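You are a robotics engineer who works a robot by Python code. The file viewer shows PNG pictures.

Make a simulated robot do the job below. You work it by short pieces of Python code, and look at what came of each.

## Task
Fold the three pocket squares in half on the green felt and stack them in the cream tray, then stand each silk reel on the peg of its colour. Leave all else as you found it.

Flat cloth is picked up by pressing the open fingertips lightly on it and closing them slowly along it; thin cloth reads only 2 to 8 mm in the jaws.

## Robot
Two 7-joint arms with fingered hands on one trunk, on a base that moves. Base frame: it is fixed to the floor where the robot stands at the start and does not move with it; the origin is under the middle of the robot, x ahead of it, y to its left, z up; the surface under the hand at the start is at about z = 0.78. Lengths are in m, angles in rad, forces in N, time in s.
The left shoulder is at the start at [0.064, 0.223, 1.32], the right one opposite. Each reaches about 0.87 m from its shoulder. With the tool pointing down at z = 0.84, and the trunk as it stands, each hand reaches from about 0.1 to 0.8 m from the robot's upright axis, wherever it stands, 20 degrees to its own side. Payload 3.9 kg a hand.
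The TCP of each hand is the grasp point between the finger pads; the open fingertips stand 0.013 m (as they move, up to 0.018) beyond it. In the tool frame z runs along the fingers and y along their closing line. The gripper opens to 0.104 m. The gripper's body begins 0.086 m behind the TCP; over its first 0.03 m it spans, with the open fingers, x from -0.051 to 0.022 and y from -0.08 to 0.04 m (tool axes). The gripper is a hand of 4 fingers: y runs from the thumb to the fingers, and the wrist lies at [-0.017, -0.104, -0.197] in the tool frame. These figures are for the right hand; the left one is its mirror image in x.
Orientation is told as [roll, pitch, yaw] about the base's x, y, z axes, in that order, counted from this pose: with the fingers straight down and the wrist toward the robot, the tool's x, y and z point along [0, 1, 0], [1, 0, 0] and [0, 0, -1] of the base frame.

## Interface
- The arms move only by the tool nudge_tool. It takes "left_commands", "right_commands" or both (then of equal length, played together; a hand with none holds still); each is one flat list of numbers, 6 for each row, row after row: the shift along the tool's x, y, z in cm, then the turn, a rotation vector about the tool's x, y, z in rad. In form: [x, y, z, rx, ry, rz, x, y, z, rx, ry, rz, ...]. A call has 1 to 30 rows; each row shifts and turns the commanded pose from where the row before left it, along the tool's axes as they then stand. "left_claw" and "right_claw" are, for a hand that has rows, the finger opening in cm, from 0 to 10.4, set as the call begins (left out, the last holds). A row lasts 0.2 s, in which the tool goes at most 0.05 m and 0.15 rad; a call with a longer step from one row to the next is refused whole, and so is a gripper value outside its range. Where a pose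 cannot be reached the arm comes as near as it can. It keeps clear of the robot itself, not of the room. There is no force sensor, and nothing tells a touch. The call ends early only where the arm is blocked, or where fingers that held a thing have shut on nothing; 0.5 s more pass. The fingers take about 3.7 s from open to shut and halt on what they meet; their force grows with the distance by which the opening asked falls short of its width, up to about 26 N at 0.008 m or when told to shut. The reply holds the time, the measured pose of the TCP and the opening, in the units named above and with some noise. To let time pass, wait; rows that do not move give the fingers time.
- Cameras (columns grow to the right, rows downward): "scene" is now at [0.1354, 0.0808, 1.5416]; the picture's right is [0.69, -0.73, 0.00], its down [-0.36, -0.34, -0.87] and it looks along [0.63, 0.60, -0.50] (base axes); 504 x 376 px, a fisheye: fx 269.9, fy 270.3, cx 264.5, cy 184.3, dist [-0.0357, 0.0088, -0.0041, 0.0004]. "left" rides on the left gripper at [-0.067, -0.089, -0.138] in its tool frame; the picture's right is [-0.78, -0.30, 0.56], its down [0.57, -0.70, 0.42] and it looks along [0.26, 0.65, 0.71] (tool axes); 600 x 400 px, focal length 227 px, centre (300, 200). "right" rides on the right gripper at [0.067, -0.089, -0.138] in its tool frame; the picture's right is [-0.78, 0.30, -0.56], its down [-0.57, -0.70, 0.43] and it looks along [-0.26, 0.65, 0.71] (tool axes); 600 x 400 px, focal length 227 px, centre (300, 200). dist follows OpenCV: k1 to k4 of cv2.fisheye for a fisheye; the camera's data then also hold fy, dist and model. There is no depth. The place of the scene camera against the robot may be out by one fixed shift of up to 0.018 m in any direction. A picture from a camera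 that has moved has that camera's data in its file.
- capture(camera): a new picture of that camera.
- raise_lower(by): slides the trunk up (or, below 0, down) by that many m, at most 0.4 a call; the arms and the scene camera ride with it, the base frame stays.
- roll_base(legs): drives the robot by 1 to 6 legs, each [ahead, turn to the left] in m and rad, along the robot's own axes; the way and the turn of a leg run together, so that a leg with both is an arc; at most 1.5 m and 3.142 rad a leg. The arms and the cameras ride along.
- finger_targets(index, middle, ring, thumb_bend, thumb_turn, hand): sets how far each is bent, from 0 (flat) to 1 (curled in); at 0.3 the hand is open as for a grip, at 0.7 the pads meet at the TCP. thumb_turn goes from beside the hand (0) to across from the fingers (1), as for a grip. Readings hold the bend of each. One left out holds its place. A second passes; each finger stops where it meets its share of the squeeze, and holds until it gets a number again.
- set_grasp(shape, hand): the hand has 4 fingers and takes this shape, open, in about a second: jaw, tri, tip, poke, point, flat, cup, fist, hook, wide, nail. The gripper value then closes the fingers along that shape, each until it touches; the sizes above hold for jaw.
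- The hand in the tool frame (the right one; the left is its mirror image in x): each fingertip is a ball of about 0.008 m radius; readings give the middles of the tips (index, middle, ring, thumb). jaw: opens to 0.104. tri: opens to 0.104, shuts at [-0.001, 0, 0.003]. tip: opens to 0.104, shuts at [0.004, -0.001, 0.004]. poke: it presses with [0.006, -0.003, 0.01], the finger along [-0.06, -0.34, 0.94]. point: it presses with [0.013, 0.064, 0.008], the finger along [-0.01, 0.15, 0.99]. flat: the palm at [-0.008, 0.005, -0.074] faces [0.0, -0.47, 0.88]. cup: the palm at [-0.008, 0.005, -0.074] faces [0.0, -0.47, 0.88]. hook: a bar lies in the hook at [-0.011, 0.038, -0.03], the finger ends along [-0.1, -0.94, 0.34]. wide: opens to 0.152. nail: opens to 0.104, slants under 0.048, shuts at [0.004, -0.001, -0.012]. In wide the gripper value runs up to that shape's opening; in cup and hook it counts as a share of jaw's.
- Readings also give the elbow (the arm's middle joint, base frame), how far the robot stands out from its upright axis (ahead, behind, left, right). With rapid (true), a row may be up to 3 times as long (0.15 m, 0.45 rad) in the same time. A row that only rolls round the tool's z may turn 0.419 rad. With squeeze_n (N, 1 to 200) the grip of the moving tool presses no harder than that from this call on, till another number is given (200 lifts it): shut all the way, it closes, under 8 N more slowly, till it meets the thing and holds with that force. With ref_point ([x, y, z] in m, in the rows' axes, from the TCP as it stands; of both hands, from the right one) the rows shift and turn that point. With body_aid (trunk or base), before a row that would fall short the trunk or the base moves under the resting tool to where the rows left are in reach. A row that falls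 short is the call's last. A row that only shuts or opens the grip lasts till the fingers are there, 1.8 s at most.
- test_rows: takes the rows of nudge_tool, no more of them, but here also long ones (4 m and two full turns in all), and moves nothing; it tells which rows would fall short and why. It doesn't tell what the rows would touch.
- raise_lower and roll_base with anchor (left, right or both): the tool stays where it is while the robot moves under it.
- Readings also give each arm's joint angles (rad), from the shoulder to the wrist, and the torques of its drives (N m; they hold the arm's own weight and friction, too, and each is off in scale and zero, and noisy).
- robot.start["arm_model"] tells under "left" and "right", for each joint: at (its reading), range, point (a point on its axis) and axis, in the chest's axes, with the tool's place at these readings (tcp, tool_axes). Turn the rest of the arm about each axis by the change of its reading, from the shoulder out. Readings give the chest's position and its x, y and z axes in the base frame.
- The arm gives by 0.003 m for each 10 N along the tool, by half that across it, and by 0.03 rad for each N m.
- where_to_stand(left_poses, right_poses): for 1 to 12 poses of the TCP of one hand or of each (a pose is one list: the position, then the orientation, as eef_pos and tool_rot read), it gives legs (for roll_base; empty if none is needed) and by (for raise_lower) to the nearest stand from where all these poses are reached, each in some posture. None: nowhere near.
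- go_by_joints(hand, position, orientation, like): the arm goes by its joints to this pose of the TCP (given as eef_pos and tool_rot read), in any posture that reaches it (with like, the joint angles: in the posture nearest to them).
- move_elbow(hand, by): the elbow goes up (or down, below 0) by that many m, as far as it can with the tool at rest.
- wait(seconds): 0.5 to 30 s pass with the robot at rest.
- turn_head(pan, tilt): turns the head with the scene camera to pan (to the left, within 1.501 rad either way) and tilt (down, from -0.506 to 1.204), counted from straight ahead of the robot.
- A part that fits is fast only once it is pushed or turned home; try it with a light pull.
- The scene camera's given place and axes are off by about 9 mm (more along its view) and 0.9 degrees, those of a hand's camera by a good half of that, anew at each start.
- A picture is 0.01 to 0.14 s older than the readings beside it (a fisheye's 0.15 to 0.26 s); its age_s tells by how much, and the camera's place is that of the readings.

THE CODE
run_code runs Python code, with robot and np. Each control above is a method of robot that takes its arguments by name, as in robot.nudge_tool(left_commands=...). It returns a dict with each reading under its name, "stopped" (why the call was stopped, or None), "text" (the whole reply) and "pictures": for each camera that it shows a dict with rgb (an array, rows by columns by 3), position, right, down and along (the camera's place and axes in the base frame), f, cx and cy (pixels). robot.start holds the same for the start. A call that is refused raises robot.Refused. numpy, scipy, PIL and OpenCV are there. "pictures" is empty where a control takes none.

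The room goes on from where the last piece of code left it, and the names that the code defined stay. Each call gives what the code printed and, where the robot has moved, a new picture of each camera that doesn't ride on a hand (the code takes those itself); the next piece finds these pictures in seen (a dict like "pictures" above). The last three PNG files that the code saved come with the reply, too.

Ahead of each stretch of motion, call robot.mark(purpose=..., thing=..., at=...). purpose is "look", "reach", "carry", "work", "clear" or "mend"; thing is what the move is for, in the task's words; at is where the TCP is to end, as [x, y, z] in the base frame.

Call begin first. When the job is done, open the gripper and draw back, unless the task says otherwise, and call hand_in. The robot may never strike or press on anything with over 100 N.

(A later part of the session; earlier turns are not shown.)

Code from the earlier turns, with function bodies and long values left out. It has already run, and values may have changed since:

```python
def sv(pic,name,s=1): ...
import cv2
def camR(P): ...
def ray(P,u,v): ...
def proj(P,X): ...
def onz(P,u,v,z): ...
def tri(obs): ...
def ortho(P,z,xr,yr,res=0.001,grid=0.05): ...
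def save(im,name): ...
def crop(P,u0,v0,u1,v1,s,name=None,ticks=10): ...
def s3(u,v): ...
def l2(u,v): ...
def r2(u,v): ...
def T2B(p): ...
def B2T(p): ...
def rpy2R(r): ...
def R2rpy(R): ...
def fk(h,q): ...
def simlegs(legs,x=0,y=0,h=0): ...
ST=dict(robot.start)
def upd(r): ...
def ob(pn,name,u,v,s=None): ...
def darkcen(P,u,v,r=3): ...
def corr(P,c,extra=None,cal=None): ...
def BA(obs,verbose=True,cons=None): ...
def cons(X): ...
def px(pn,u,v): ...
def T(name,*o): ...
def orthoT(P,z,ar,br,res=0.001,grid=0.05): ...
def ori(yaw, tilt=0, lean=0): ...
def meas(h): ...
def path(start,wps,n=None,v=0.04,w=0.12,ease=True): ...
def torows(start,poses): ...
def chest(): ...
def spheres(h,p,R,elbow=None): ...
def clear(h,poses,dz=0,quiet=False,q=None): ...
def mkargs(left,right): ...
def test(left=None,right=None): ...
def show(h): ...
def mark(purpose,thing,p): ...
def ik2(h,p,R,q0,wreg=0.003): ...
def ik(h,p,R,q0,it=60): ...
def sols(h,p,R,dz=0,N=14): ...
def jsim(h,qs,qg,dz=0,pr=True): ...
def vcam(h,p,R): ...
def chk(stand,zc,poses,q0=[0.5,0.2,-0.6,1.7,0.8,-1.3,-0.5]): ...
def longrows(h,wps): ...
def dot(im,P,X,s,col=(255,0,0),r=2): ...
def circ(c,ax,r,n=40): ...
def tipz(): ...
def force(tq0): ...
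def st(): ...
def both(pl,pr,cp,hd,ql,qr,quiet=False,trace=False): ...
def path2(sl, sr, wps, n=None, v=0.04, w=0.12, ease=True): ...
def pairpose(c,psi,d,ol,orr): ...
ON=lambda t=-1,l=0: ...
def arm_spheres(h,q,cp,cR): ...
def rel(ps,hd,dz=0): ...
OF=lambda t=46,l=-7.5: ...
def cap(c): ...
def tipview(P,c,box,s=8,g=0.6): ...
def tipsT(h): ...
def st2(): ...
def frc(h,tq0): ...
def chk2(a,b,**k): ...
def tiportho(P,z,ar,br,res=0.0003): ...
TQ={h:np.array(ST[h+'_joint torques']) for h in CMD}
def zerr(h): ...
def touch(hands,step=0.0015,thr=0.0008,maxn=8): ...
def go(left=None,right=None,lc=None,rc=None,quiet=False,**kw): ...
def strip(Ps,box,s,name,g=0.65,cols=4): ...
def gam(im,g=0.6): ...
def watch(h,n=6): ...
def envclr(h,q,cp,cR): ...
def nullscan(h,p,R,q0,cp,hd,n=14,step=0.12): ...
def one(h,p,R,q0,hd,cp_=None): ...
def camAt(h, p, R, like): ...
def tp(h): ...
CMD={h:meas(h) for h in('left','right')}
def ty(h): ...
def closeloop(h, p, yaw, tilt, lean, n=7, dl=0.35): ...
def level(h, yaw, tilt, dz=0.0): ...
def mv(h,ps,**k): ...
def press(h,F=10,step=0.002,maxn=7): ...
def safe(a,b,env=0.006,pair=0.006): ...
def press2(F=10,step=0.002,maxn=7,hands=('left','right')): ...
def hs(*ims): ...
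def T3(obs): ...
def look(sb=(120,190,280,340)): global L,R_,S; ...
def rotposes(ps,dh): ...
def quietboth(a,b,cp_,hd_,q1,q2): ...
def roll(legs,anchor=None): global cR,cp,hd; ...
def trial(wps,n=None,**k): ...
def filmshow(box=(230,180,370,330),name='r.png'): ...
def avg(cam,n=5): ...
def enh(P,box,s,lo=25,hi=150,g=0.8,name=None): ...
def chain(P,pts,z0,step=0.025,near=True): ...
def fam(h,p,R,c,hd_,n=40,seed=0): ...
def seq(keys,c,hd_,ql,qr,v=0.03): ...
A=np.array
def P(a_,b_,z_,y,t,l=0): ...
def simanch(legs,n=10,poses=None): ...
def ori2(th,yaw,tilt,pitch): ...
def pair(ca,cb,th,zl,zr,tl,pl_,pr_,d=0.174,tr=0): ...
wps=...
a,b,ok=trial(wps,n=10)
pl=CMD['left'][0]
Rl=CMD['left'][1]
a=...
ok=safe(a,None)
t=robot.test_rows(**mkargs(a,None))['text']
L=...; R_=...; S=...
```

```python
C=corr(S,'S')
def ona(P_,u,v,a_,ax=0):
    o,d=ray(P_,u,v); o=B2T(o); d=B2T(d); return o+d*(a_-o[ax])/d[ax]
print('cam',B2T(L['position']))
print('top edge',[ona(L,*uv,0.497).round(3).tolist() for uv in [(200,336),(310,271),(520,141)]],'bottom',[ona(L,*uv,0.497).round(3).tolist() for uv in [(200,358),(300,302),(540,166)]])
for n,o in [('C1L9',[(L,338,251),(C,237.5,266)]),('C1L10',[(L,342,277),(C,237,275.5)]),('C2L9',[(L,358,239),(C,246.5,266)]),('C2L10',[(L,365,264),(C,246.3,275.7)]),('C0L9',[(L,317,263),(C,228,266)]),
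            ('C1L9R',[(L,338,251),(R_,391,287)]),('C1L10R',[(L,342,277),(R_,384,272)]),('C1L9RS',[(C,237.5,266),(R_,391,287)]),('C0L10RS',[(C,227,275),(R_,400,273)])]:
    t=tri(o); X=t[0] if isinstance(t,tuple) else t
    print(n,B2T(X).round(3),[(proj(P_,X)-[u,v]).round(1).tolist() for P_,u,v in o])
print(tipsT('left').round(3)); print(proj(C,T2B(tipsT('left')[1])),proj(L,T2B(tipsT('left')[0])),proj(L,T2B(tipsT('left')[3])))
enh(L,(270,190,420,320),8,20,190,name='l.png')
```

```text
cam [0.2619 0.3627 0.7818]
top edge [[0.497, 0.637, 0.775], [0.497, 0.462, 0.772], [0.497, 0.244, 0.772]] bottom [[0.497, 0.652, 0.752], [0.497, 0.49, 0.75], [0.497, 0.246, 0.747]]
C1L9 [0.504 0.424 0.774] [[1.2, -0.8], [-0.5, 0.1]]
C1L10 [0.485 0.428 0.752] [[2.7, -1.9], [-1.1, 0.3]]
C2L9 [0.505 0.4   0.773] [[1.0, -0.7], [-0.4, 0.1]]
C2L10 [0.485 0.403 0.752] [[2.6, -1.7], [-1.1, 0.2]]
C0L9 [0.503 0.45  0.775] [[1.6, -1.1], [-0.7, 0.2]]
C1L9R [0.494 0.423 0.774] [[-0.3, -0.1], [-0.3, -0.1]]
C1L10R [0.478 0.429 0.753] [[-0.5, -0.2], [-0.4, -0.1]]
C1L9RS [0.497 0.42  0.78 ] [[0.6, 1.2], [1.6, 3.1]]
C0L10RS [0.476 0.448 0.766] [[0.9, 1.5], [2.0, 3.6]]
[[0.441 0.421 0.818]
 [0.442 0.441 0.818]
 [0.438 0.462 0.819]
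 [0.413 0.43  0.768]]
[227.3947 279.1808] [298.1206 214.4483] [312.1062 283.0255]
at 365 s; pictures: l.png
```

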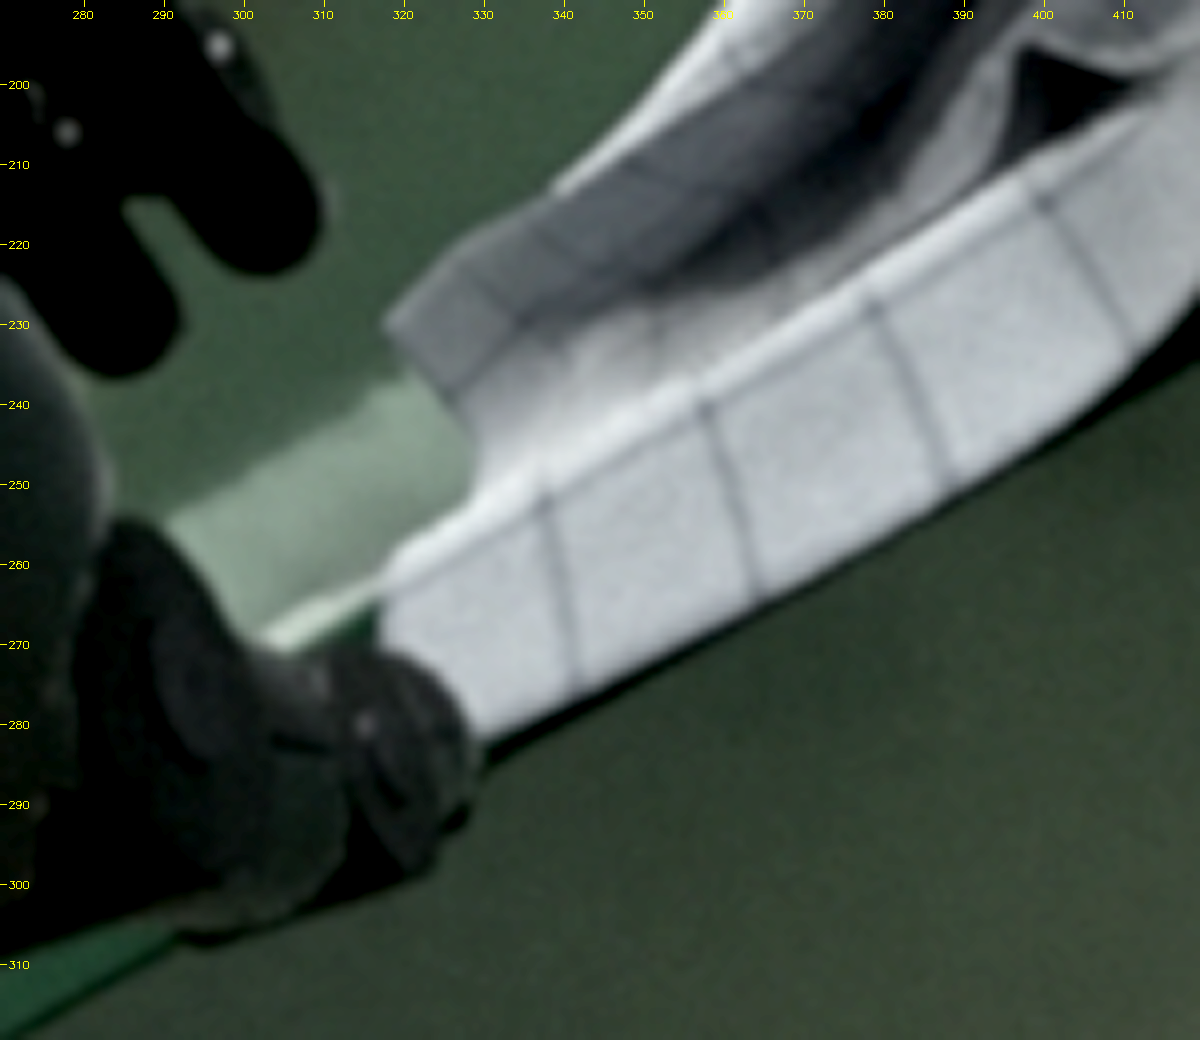

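```python
for a_ in (0.486,0.49,0.494,0.498):
    X=A([ona(L,*uv,a_) for uv in [(337.8,252.3),(357.7,240.3),(378.7,227.7),(400.2,215)]]); print(a_,np.linalg.norm(X[0]-X[-1]).round(4),X[0].round(3))
for a_ in (0.47,0.474,0.478,0.482):
    X=A([ona(L,*uv,a_) for uv in [(341.8,276),(364.6,264),(388.2,250.7),(411,234)]]); print(a_,np.linalg.norm(X[0]-X[2]).round(4),X[0].round(3))
Rl=ori(0,80,0)
a=path(CMD['left'],[(A([0.445,0.436,0.778]),Rl),(A([0.480,0.436,0.777]),Rl)],n=6)
ok=safe(a,None); print(robot.test_rows(**mkargs(a,None))['text'][:200])
```

```text
0.486 0.0677 [0.486 0.422 0.773]
0.49 0.069 [0.49  0.423 0.773]
0.494 0.0702 [0.494 0.424 0.773]
0.498 0.0714 [0.498 0.425 0.773]
0.47 0.0467 [0.47  0.426 0.755]
0.474 0.0475 [0.474 0.428 0.754]
0.478 0.0484 [0.478 0.429 0.754]
0.482 0.0493 [0.482 0.43  0.753]
{'env': (0.043, 5, 'left', 'index', 'table'), 'pair': (0.094, 5, 'index', 'ring'), 'ik': (0.0, 5, 'right'), 'marg': (0.39, 5, 'left', 7), 'swmin': (0.471, 0, 'left'), 'swmax': (0.559, 5, 'left')} 
   ql [ 0.13  0.4  -1.06  1.01 -1.99 -1.48  2.61] qr [ 1.41  0.67 -1.84  1.32 -1.14  1.08  0.86]
every row is in reach
left fingertips at the last pose, as now bent (base frame): [[0.365, 0.537, 0.804], [0.36, 0.556, 0.804], [0.351, 0.576, 0.805], [0.352, 0.543, 0.748]]
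at 365 s; pictures: scene
```

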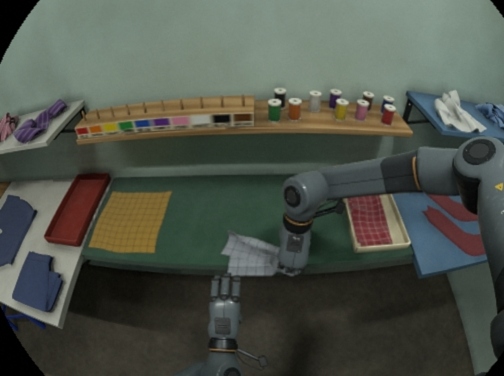

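```python
mark('reach','grey pocket square',a[-1][0])
go(a,None,lc=6.6); L0=L; L=avg('left',2); R_=avg('right',2); S=avg('scene',3)
print(tipsT('left').round(3))
enh(L,(250,150,450,330),6,15,190,name='l.png'); enh(R_,(340,200,480,340),7,15,190,name='r.png'); enh(S,(200,235,270,300),12,15,170,name='s.png')
```

```text
left t 366.7 pos [0.48   0.4364 0.7773] err [0.     0.0004 0.0003] rot [-0.005 -0.004 -0.   ] w 0.0648 tq [6.98, -1.25, 0.83, 5.37, 0.04, -0.78, 0.05]
[[0.491 0.426 0.816]
 [0.491 0.447 0.816]
 [0.487 0.469 0.818]
 [0.476 0.437 0.736]]
at 367 s; pictures: scene, l.png, r.png, s.png
```

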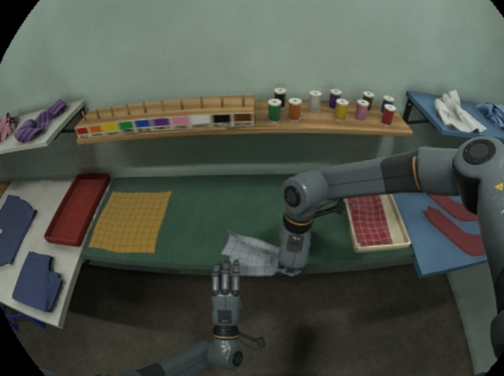

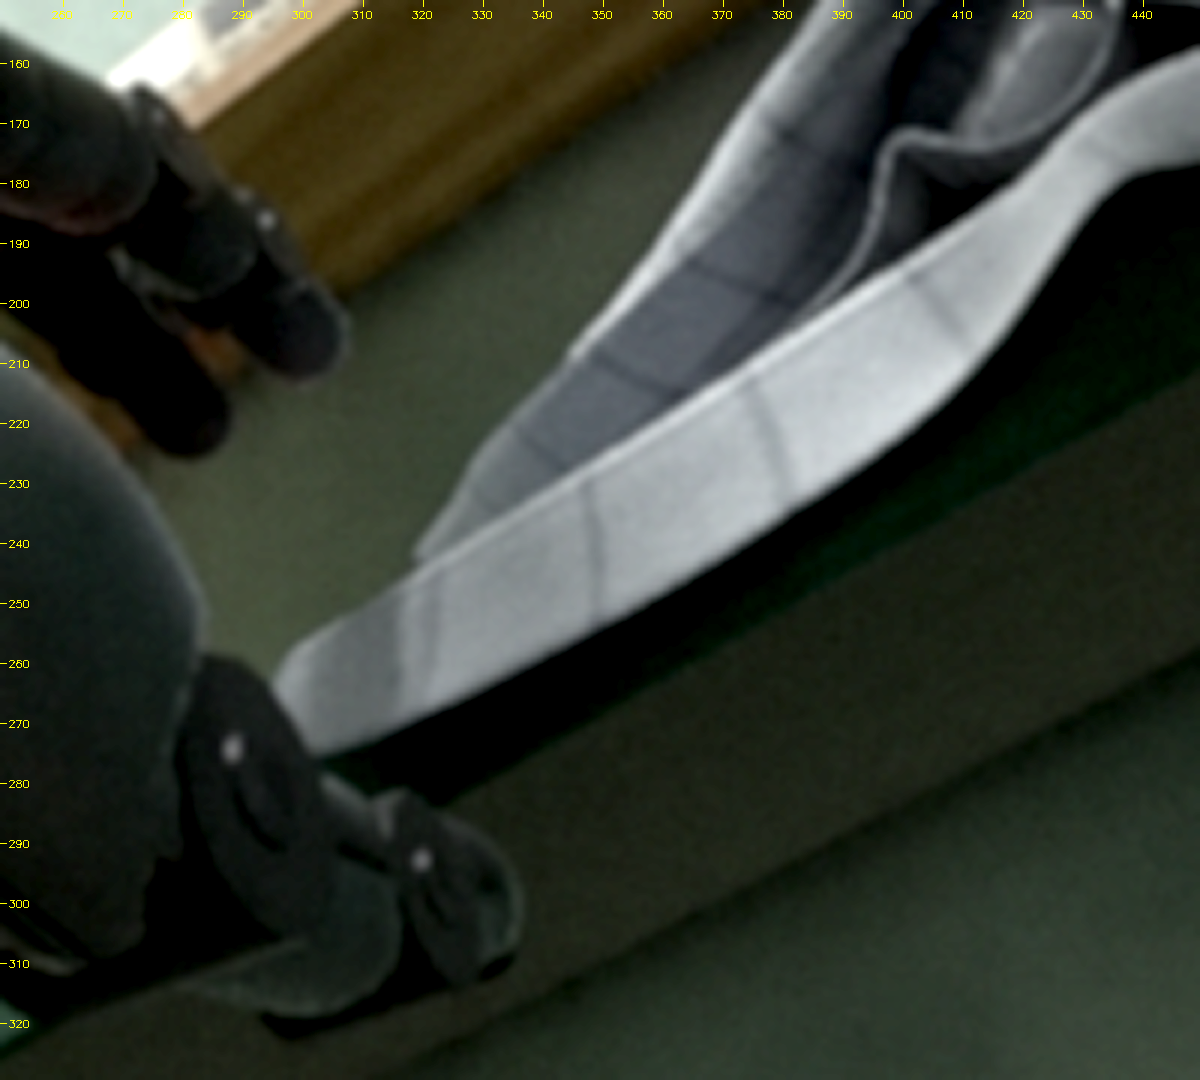

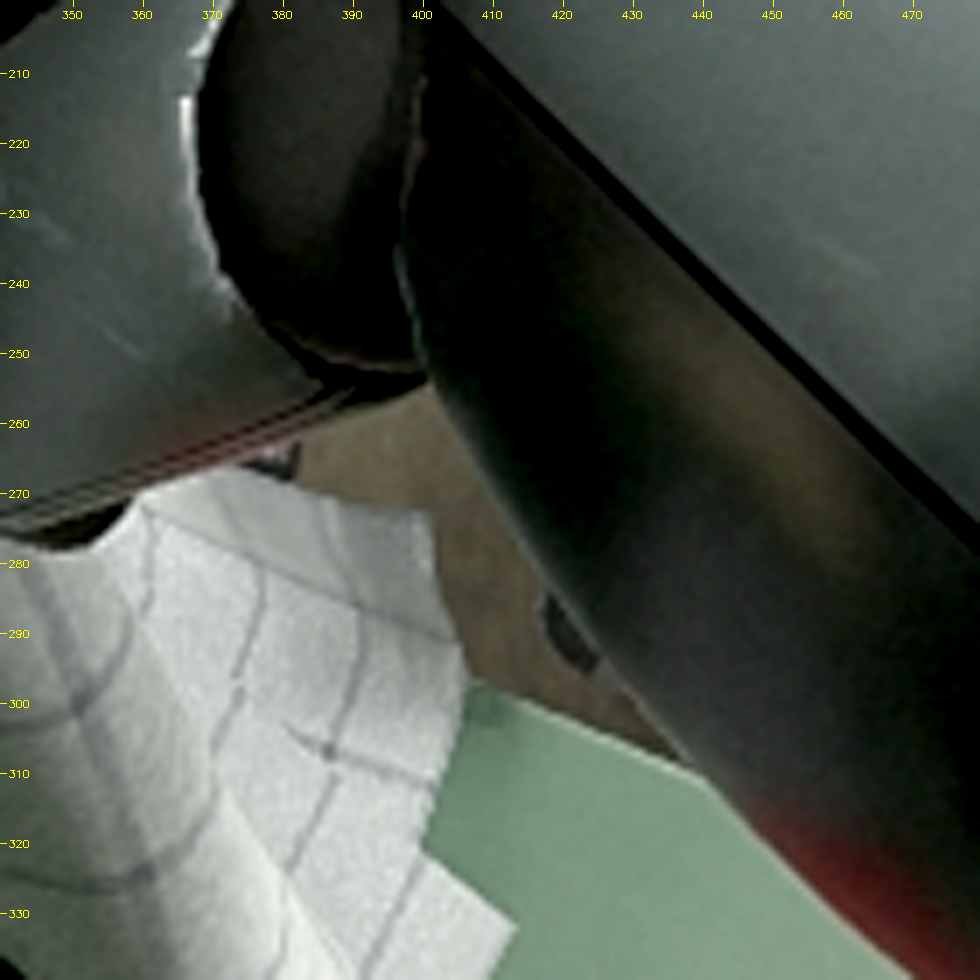

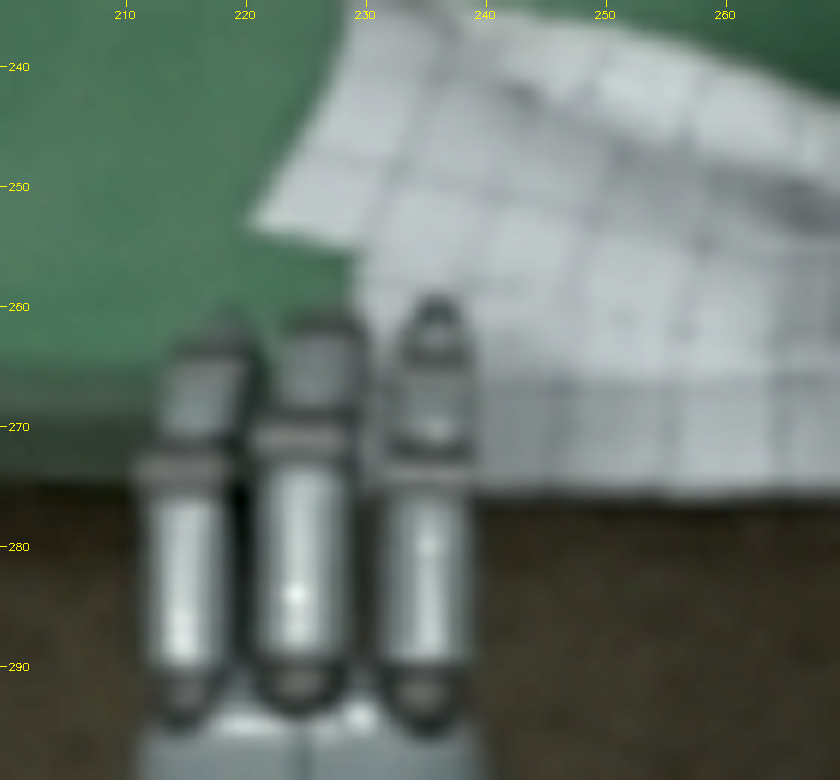

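```python
for n,p0,p1 in [('C1L10',(341.8,276),(320.5,269)),('C2L10',(364.6,264),(349.5,253)),('C3L10',(388.2,250.7),(381,234.5)),('C2L9',(357.7,240.3),(347.5,231)),('C3L9',(378.7,227.7),(374.5,212.5))]:
    print(n,T3([(L0,*p0),(L,*p1)]))
mark('work','grey pocket square',[0.481,0.436,0.779])
TQ['left']=A(ST['left_joint torques']); film=[]
Rl=CMD['left'][1]
mv('left',[(A([0.484,0.435,0.778]),Rl)],c=0); tp('left'); film.append(cap('left'))
upd(robot.wait(seconds=0.5)); tp('left'); film.append(cap('left'))
mv('left',[(A([0.482,0.435,0.780]),Rl)]); tp('left'); film.append(cap('left'))
watch('left',4); filmshow((260,180,400,330),'l.png')
```

```text
C1L10 [0.483 0.429 0.753]
C2L10 [0.482 0.404 0.752]
C3L10 [0.482 0.38  0.752]
C2L9 [0.501 0.401 0.773]
C3L9 [0.498 0.376 0.772]
367.4 w 0.054 [[0.0347, 0.0038], [0.0339, 0.0043], [-0.0353, 0.0024]] z [0.8118 0.8109 0.743 ] F [ 0.7 -1.8  0.1] p [0.4846 0.4355 0.7782]
367.9 w 0.0362 [[0.0262, 0.005], [0.0237, 0.003], [-0.0289, 0.0032]] z [0.8031 0.8009 0.7491] F [ 2.8 -2.  -0.8] p [0.4846 0.4359 0.7781]
368.7 w 0.0104 [[0.0098, 0.0035], [0.0094, 0.0046], [-0.0188, 0.0028]] z [0.7888 0.7883 0.7608] F [ 0.8 -0.5 -0.8] p [0.4823 0.4361 0.7798]
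369.3 0.0 [[-0.0074, 0.0019, 0.0037], [0.0116, 0.0014, 0.0038], [-0.0001, -0.0116, 0.0029]] [0.7813 0.7808 0.7682] [ 1.3 -0.4 -0.4]
369.8 0.0 [[-0.0067, 0.0039, 0.0046], [0.011, 0.0012, 0.0048], [-0.0006, -0.0089, 0.0042]] [0.7832 0.7805 0.7706] [ 2.4 -0.9 -1.1]
at 370 s; pictures: scene, l.png
```

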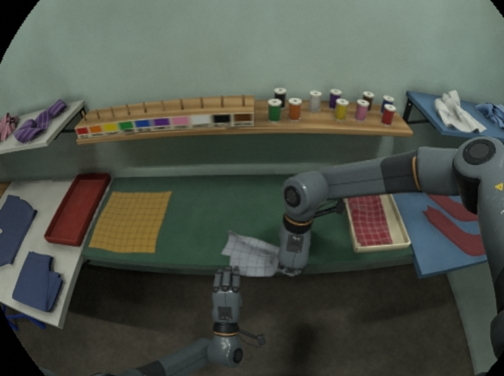

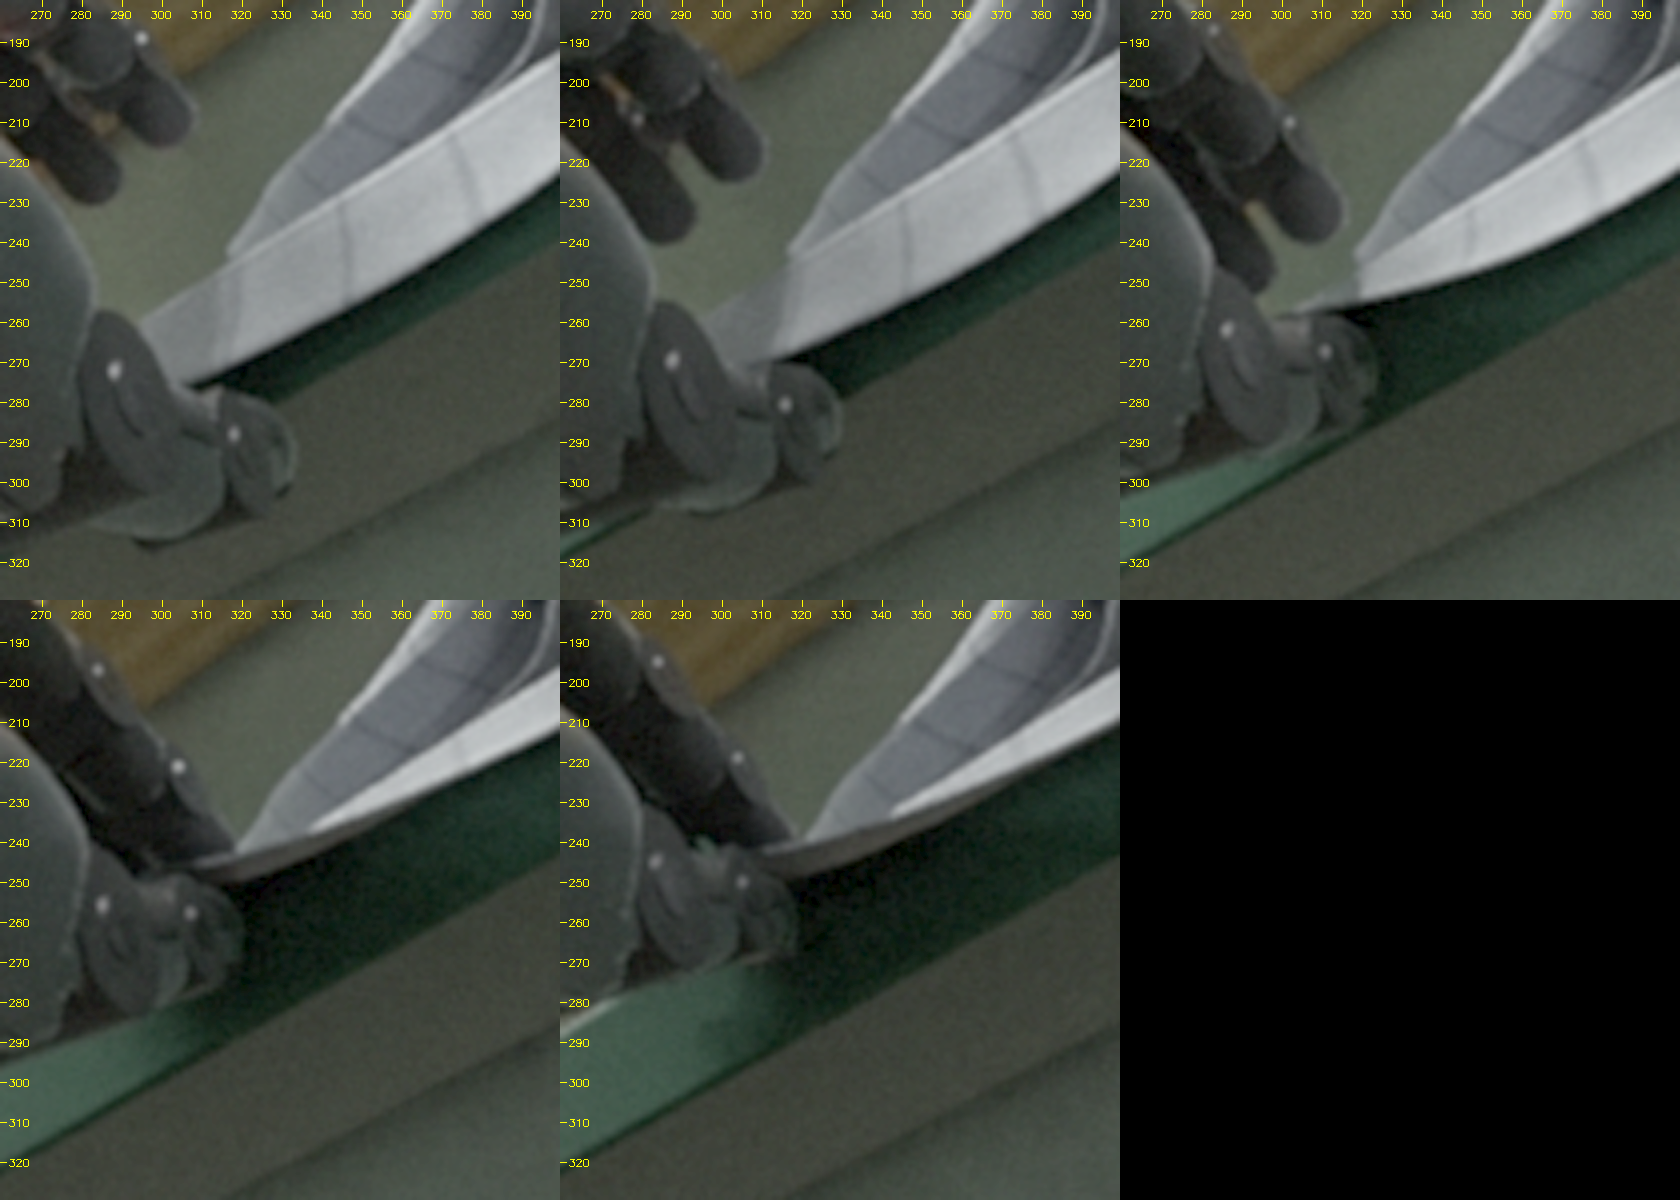

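```python
a=path(CMD['left'],[(A([0.480,0.473,0.784]),ori(0,76,0))],n=5)
if safe(a,None):
    mark('work','grey pocket square',a[-1][0])
    go(a,None); L=avg('left',2); R_=avg('right',2); S=avg('scene',3)
    enh(L,(270,80,600,310),4,15,190,name='l.png'); enh(R_,(230,180,470,380),5,15,190,name='r.png'); enh(S,(200,215,320,300),9,15,170,name='s.png')
```

```text
{'env': (0.044, 0, 'left', 'index', 'table'), 'pair': (0.096, 0, 'index', 'ring'), 'ik': (0.0001, 1, 'left'), 'marg': (0.36, 0, 'left', 7), 'swmin': (0.507, 0, 'right'), 'swmax': (0.554, 0, 'left')} 
   ql [ 0.06  0.53 -1.01  1.18 -1.97 -1.37  2.6 ] qr [ 1.41  0.67 -1.85  1.32 -1.13  1.08  0.86]
left t 371.3 pos [0.4802 0.4738 0.785 ] err [0.0002 0.0008 0.001 ] rot [-0.007 -0.006  0.003] w 0.0 tq [5.48, 1.08, 1.46, 5.71, 0.03, -0.91, 0.08]
at 372 s; pictures: scene, l.png, r.png, s.png
```

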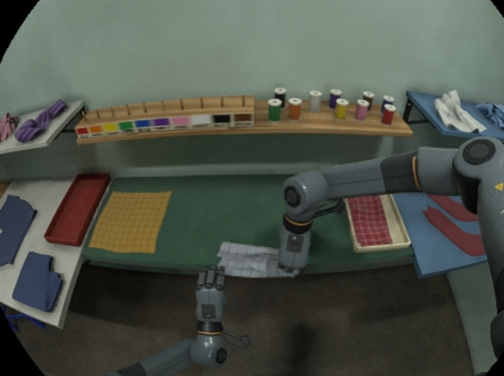

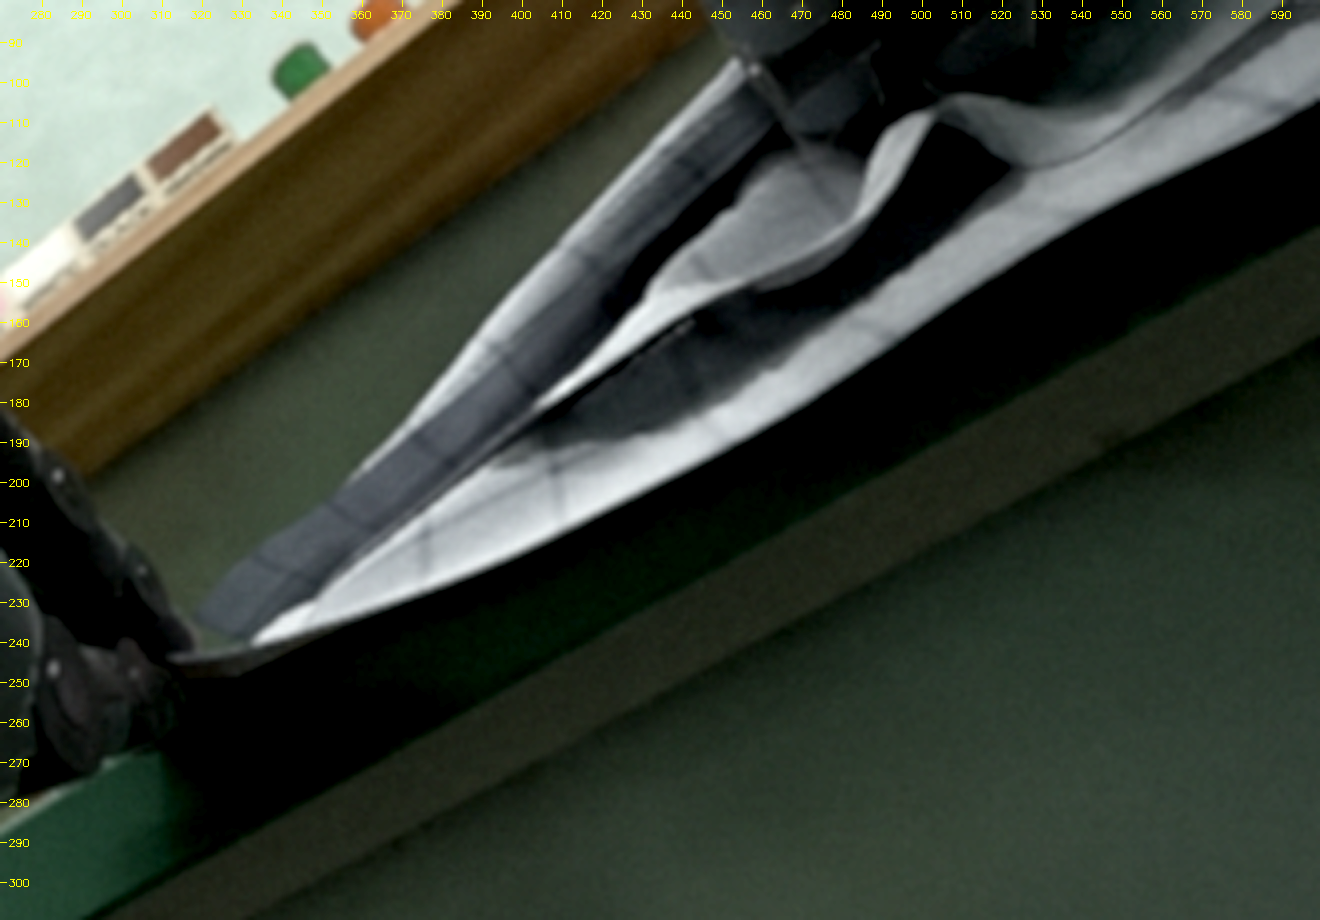

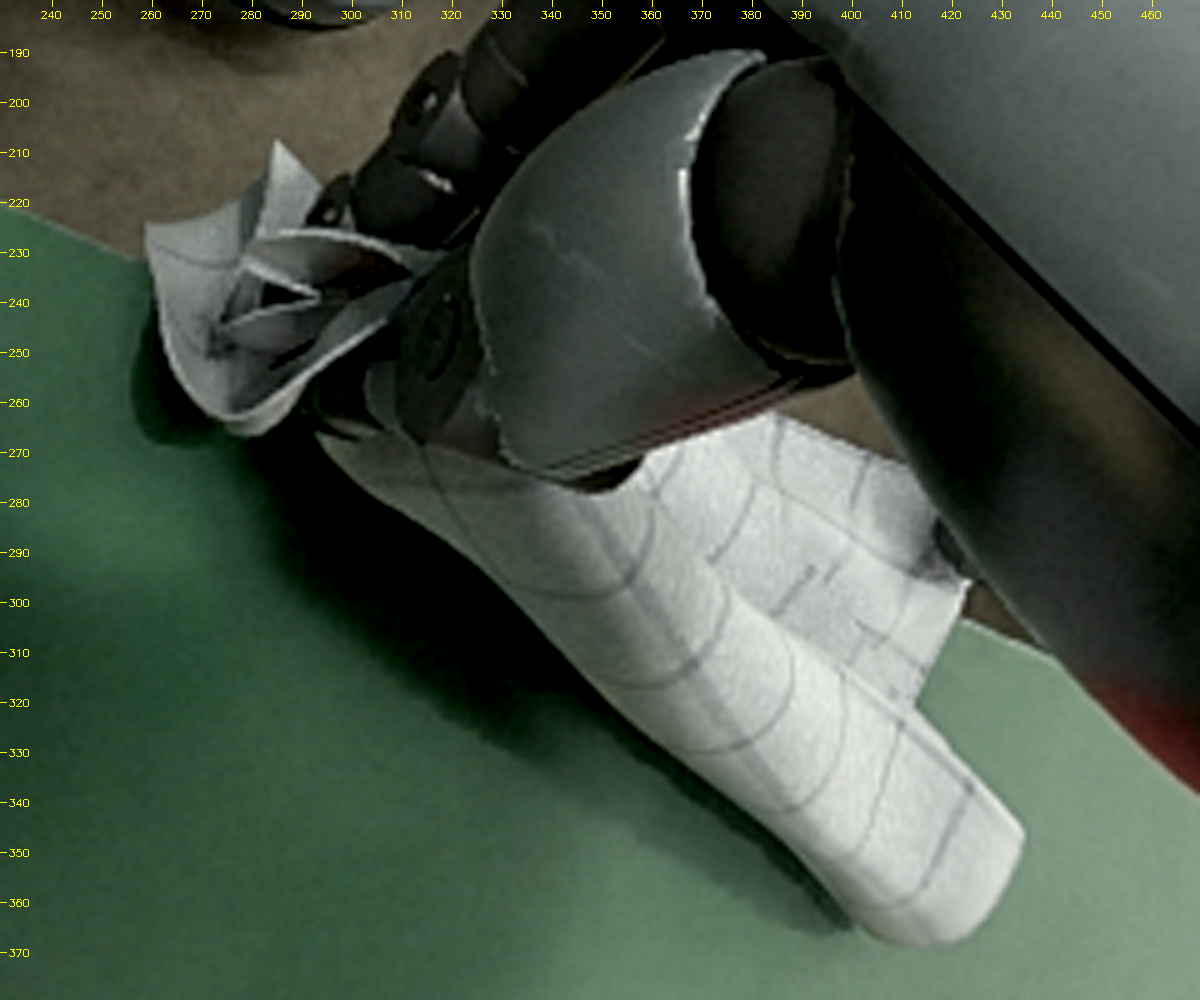

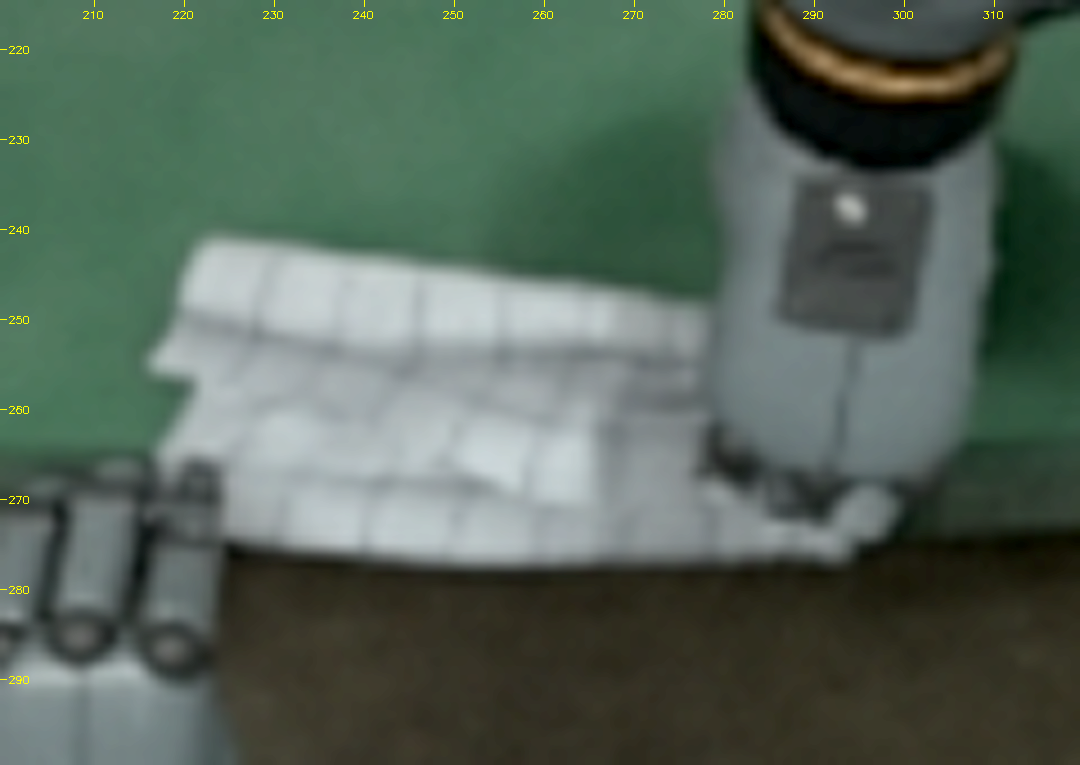

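```python
pr=CMD['right'][0]; Rr=CMD['right'][1]
b=path(CMD['right'],[(pr+[0.014,0,0.002],Rr)],n=4,ease=False)
b+=path(b[-1],[(pr+[0.018,-0.002,0.04],Rr),(A([0.47,0.255,0.865]),ori(176,45,0)),(A([0.425,0.25,0.82]),ori(180,68,0)),(A([0.42,0.25,0.795]),ori(180,74,0))],n=12)
ok=safe(None,b); t=robot.test_rows(**mkargs(None,b))['text']; print(t[:160])
if ok and t.startswith('every'):
    mark('reach','grey pocket square',b[-1][0])
    go(None,b,rc=5.0); L=avg('left',2); R_=avg('right',2); S=avg('scene',3)
    enh(L,(270,40,600,310),4,15,190,name='l.png'); enh(R_,(200,130,470,380),4,15,190,name='r.png'); enh(S,(200,215,320,300),9,15,170,name='s.png')
```

```text
{'env': (0.047, 0, 'left', 'ring', 'table'), 'pair': (0.096, 15, 'cam', 'kn'), 'ik': (0.0001, 15, 'right'), 'marg': (0.17, 15, 'right', 5), 'swmin': (0.344, 12, 'right'), 'swmax': (0.531, 11, 'left')} 
   ql [ 0.13  0.57 -1.15  1.18 -1.84 -1.44  2.58] qr [ 1.48  0.55 -2.09  2.04 -2.69  1.21  2.28]
every row is in reach
right fingertips at the last pose, as now bent (base frame): [[0.349, 0.342, 0.793], [0.345, 0.36, 0.788], [0.337, 0.376, 0.794], [0.347, 
right t 375.9 pos [0.4203 0.2503 0.7956] err [0.0003 0.0003 0.0006] rot [0.001 0.002 0.001] w 0.0504 tq [14.22, 3.69, 4.03, 0.92, 0.08, 0.49, -0.22]
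at 376 s; pictures: scene, l.png, r.png, s.png
```

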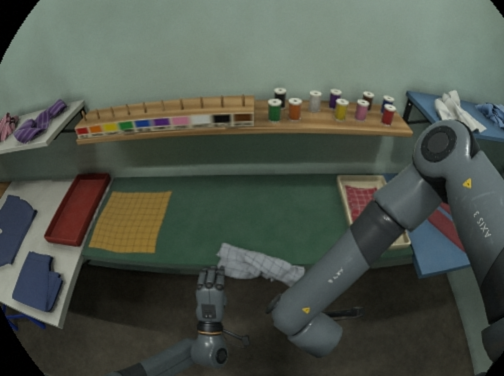

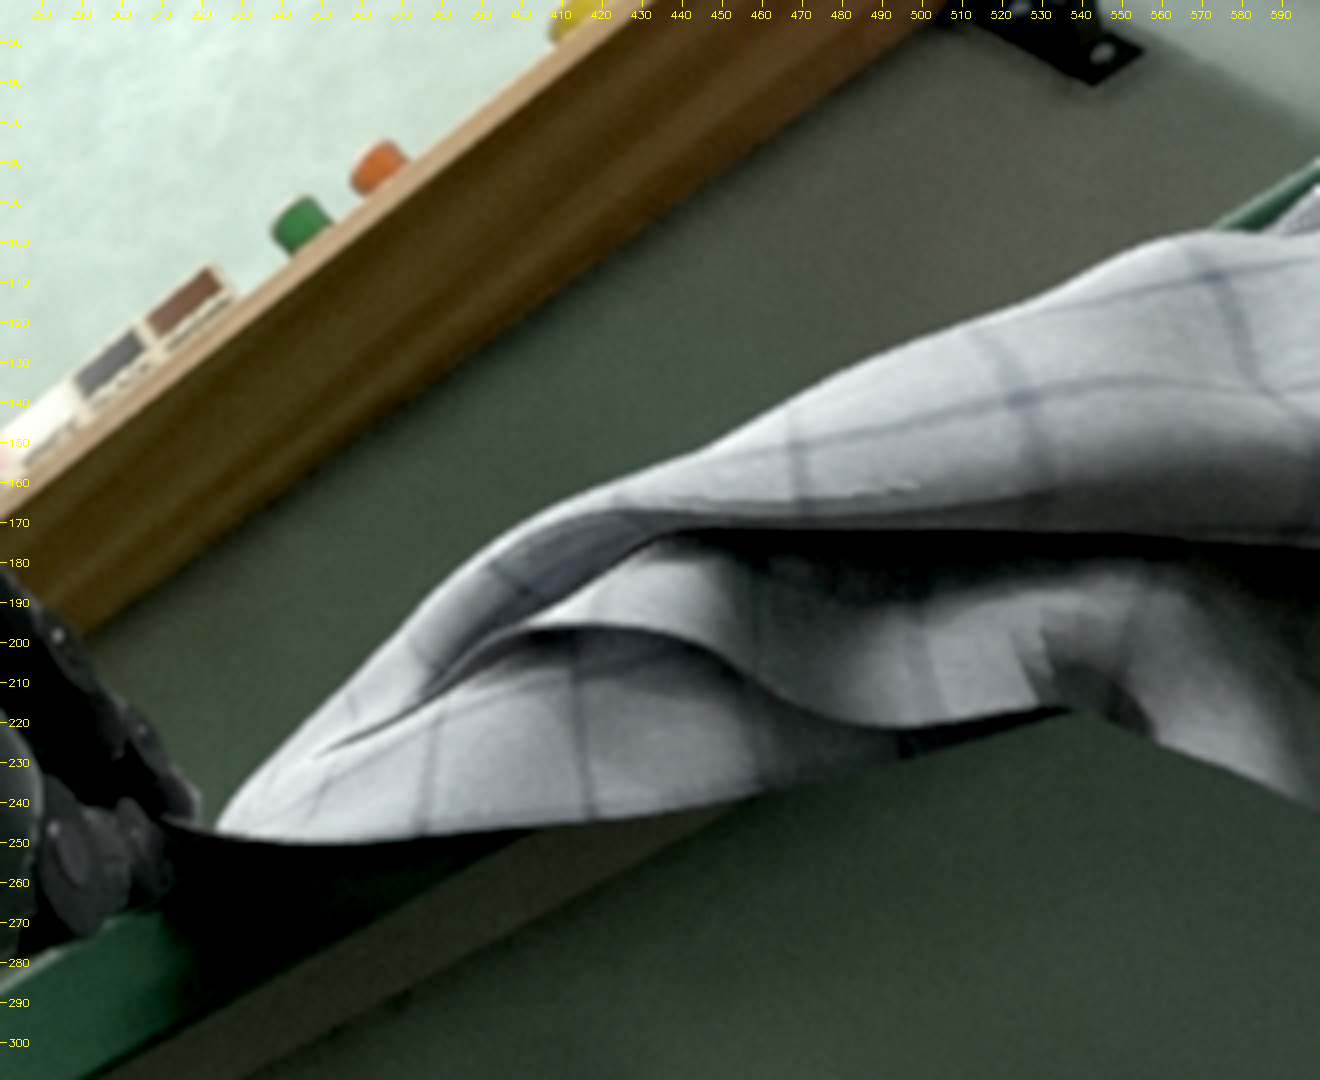

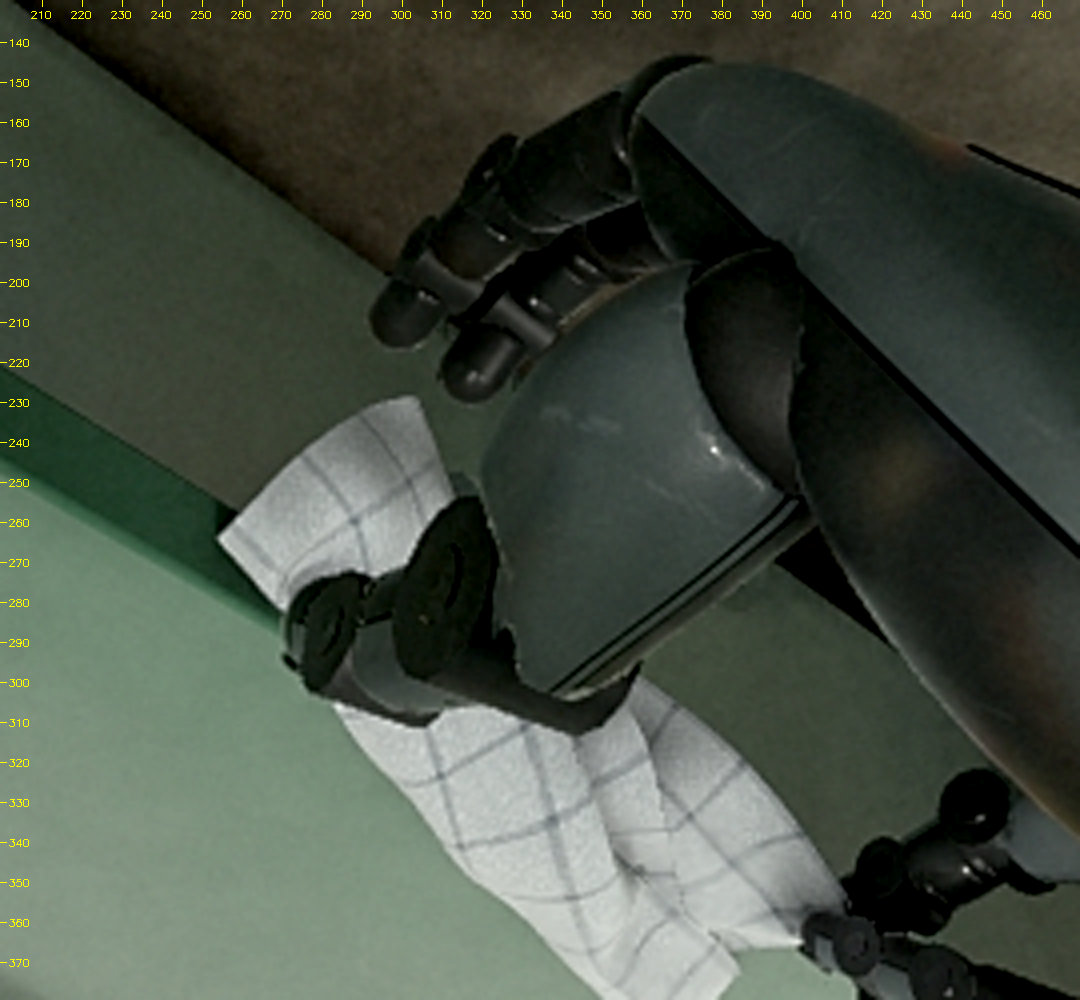

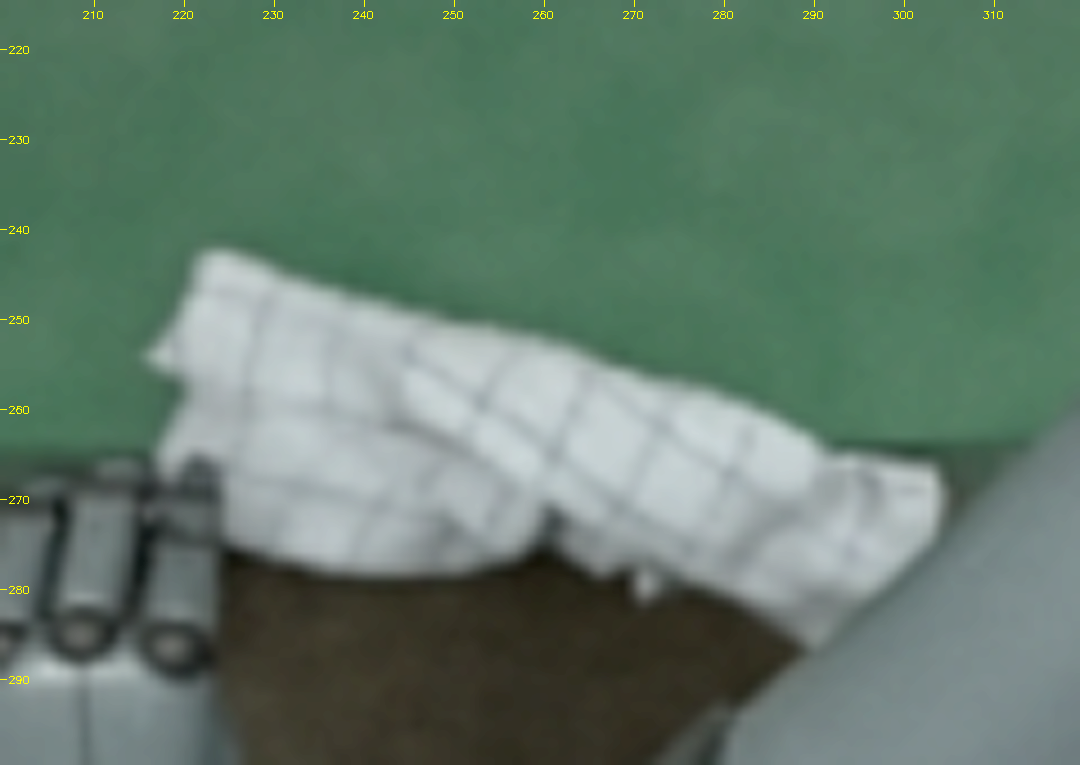

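```python
L=avg('left',4); save(gam(cv2.resize(L['rgb'],None,fx=2,fy=2,interpolation=cv2.INTER_CUBIC),0.6),'l.png')
R_=avg('right',4); enh(R_,(240,215,420,385),7,15,200,name='r.png')
```

```text
at 376 s; pictures: l.png, r.png
```

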